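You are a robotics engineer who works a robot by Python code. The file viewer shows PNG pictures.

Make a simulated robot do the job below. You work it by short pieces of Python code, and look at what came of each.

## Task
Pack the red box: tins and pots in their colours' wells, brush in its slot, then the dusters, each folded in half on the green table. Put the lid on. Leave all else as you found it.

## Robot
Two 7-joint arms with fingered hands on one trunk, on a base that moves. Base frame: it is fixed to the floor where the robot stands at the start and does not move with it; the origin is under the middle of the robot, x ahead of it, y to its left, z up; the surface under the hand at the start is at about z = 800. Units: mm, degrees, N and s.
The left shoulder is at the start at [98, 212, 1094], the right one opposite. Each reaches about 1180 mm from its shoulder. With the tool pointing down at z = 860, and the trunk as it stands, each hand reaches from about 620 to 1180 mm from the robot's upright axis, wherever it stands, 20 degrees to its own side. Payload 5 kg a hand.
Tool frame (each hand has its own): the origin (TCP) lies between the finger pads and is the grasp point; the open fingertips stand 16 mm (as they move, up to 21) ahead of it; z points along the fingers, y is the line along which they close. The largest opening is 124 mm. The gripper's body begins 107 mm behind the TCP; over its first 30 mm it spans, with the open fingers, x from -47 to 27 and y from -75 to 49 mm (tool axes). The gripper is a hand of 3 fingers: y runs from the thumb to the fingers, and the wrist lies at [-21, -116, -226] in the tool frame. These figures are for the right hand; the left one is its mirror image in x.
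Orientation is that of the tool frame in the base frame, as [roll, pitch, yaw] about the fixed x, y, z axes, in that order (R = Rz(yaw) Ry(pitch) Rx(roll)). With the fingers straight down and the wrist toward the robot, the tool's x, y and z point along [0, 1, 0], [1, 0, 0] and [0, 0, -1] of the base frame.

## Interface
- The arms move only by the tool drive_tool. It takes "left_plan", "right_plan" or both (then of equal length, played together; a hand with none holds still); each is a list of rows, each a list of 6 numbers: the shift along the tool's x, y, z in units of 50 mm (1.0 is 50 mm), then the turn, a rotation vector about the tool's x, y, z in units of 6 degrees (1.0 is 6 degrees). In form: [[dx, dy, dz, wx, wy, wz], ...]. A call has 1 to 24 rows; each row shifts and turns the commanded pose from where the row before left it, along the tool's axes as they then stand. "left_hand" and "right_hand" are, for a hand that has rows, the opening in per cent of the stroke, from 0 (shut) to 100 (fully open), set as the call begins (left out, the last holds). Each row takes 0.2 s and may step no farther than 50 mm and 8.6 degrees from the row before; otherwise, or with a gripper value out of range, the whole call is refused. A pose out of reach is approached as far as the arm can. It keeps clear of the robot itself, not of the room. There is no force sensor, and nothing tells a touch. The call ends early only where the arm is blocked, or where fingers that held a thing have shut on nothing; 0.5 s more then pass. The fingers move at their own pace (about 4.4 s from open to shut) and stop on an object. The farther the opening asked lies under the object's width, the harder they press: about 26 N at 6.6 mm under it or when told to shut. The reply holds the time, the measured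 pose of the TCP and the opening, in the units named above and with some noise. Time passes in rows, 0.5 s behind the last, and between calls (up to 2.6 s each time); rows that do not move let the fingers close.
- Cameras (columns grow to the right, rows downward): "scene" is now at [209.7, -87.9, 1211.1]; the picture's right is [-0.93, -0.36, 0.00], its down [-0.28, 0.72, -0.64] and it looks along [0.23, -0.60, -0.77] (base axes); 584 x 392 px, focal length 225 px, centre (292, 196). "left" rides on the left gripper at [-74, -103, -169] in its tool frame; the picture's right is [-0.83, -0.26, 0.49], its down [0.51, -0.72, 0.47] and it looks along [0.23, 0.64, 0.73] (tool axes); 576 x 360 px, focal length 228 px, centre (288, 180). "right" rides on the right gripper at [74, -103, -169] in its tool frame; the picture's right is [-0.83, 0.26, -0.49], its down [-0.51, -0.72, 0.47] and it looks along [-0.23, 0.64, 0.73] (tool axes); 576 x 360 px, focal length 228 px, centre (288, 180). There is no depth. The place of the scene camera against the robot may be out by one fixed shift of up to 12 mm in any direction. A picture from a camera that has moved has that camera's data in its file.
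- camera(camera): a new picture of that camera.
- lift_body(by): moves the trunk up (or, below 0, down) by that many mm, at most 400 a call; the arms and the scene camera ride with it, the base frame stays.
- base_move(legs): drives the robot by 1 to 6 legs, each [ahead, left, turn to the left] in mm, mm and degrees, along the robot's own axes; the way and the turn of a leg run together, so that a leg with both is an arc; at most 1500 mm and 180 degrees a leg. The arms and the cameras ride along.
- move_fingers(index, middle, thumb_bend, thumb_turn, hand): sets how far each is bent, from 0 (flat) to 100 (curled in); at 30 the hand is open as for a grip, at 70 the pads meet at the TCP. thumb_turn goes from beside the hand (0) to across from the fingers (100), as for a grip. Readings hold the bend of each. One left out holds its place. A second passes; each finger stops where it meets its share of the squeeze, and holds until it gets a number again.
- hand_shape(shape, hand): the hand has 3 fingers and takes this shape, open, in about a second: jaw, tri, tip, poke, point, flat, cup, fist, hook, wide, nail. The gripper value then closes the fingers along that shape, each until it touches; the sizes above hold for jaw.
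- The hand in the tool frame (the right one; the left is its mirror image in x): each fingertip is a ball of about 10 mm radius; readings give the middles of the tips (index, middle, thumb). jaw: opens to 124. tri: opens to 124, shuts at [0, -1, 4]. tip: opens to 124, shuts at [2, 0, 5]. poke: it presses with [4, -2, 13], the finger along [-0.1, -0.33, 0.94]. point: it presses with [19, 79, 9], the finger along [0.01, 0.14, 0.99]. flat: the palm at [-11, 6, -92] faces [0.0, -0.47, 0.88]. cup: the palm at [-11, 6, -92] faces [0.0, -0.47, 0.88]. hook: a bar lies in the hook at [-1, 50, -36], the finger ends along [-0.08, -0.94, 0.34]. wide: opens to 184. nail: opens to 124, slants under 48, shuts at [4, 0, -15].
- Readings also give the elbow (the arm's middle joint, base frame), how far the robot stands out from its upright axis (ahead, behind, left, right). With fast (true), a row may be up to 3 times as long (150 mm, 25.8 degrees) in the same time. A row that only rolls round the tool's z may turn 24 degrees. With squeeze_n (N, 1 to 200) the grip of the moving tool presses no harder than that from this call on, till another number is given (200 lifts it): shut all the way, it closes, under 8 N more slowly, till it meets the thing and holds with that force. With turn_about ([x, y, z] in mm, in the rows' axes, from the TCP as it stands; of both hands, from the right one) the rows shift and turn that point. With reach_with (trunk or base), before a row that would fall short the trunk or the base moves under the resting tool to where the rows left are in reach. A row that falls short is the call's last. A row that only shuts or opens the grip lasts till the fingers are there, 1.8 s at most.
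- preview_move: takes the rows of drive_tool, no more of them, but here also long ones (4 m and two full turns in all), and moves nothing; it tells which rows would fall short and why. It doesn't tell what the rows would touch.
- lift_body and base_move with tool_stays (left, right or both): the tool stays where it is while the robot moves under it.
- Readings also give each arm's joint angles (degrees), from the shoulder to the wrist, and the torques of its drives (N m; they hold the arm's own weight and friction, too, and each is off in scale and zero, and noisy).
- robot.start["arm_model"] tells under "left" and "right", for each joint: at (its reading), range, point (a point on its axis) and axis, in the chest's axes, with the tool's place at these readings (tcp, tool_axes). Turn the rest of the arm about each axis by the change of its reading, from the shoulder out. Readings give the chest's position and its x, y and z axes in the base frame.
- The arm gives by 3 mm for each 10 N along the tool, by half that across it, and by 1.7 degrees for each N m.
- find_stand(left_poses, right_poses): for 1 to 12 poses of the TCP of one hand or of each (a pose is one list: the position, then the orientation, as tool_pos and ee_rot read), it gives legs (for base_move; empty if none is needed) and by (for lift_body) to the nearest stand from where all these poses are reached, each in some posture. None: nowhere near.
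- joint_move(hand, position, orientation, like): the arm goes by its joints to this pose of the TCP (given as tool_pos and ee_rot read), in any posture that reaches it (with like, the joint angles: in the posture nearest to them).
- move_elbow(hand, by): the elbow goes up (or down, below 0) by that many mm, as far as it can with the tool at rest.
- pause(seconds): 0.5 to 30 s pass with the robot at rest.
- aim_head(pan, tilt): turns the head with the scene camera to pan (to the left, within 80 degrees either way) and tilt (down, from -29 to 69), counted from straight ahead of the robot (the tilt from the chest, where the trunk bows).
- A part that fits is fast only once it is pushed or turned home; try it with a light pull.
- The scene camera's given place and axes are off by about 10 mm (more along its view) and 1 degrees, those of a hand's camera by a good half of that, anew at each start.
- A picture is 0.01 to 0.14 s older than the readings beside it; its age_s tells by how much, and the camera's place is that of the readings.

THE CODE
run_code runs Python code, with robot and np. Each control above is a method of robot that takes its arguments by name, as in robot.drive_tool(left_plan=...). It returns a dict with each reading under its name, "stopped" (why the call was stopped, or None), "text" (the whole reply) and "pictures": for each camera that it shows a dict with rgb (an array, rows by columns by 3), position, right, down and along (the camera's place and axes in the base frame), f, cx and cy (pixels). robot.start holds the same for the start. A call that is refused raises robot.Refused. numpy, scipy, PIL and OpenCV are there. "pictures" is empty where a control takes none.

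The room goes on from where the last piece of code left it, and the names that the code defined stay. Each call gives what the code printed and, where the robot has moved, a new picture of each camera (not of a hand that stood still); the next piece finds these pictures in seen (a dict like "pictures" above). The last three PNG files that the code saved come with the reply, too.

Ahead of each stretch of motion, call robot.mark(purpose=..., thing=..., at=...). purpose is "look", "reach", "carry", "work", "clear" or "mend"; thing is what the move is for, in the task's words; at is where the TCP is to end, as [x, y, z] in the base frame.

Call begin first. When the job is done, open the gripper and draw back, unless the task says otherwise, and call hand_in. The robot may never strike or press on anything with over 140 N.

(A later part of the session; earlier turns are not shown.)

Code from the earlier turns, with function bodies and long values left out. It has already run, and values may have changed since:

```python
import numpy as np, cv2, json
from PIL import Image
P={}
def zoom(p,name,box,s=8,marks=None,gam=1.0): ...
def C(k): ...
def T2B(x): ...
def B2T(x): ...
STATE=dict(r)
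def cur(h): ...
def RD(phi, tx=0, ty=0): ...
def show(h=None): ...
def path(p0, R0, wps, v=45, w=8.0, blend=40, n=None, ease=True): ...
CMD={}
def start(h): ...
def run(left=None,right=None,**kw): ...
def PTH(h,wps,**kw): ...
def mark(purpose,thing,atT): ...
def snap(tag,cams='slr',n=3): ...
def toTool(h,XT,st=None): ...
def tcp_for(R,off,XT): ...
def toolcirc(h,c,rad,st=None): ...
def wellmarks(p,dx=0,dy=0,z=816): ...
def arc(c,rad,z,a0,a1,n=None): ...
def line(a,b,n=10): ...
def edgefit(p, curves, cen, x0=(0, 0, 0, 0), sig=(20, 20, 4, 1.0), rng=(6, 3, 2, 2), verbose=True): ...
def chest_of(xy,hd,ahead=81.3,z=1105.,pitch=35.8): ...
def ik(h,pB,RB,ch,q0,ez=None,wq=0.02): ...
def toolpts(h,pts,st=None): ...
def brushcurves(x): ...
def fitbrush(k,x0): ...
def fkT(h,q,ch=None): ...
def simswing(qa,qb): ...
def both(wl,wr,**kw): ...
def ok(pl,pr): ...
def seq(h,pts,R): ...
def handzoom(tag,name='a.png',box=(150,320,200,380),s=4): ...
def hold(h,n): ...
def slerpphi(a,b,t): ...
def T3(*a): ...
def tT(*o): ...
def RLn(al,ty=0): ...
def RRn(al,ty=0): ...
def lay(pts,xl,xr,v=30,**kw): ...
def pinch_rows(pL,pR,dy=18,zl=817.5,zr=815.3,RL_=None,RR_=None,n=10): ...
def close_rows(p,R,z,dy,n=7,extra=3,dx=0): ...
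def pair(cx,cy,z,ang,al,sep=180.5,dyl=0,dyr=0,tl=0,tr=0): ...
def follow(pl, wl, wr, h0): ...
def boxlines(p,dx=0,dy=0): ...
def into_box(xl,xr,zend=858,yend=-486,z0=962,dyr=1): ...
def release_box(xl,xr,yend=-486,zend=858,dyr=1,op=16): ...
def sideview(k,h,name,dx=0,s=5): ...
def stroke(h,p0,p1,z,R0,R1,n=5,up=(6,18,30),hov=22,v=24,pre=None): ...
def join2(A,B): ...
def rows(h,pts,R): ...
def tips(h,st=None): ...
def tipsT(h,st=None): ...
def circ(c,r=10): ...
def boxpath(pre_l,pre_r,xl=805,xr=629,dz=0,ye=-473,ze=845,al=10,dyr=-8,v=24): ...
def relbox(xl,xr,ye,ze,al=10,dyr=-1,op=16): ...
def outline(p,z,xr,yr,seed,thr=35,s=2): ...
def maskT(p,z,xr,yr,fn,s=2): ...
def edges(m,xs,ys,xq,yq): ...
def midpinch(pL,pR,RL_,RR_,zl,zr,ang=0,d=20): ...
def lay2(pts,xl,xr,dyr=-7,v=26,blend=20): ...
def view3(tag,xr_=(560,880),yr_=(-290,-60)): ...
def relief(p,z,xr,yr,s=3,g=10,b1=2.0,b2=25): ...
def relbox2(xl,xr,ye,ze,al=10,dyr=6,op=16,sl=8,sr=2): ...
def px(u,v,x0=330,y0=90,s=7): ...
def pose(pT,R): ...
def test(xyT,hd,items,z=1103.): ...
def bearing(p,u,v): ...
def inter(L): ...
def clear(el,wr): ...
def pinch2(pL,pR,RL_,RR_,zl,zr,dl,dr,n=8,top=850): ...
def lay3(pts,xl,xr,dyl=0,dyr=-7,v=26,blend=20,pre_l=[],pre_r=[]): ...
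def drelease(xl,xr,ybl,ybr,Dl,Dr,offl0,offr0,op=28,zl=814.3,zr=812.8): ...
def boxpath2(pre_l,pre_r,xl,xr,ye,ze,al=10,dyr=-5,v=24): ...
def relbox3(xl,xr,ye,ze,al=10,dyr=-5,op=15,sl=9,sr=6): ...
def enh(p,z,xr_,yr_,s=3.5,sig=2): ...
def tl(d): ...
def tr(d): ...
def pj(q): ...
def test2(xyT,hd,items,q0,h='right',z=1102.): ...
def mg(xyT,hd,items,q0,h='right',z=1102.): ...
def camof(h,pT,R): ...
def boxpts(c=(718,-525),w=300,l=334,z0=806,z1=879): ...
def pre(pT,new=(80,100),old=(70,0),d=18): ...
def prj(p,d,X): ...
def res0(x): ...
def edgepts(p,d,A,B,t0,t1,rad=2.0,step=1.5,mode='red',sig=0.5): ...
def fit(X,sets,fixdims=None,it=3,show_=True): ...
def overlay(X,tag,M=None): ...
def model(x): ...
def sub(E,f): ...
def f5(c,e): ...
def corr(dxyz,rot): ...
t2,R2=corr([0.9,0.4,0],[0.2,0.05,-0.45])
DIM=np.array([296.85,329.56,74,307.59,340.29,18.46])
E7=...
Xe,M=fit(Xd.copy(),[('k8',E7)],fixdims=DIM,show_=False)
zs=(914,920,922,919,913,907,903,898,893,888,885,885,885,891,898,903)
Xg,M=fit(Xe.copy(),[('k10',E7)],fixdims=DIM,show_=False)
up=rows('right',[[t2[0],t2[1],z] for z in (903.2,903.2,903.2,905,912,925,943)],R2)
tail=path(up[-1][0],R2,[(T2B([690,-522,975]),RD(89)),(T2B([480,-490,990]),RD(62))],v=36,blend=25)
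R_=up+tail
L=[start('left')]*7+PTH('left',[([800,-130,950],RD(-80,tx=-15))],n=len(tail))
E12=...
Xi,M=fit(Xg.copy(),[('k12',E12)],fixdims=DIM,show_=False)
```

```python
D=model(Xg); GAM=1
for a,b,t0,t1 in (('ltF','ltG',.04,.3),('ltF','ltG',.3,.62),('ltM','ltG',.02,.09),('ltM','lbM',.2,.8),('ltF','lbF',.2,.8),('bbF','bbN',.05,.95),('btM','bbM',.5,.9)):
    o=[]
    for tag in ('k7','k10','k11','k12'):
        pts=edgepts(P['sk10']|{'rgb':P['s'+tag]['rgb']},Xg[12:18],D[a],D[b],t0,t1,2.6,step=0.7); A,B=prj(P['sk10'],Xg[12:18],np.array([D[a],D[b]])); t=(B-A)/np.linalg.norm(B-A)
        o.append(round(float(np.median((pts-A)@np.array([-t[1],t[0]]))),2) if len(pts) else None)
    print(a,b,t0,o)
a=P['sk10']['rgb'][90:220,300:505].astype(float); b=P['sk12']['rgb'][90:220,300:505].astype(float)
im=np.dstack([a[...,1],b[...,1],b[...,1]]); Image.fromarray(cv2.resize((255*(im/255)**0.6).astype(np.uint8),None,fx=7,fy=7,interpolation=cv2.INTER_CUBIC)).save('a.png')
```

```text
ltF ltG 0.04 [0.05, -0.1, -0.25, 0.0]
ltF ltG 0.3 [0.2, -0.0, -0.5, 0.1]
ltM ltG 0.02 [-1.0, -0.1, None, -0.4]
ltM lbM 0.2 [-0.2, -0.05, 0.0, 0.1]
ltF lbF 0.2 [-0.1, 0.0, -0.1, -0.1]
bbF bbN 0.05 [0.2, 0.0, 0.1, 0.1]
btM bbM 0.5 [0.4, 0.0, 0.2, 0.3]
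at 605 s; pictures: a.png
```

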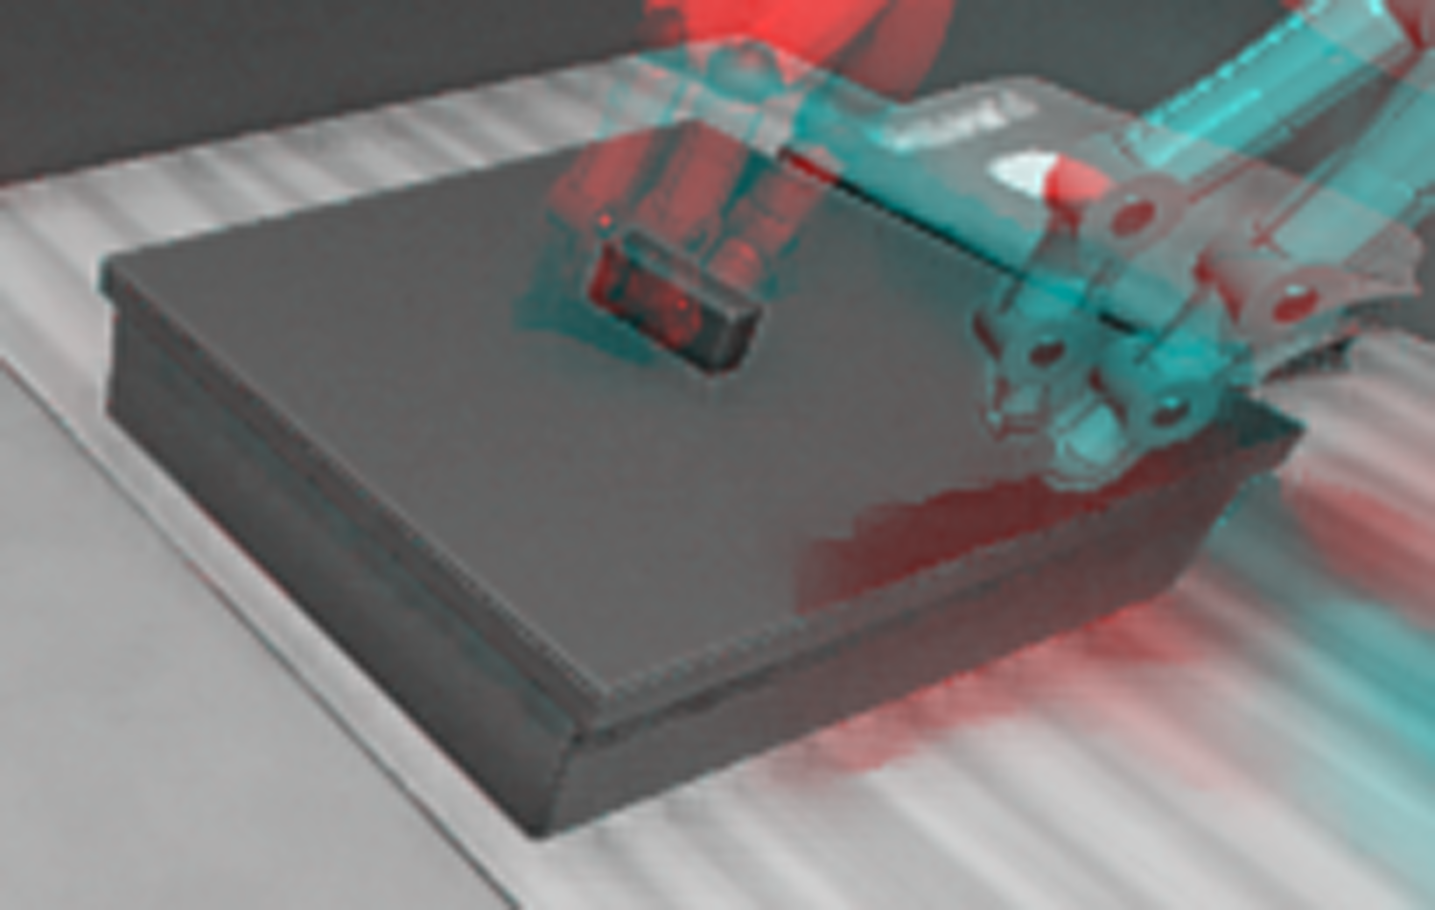

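Request:
hand_in()

```text
Handed in.
```

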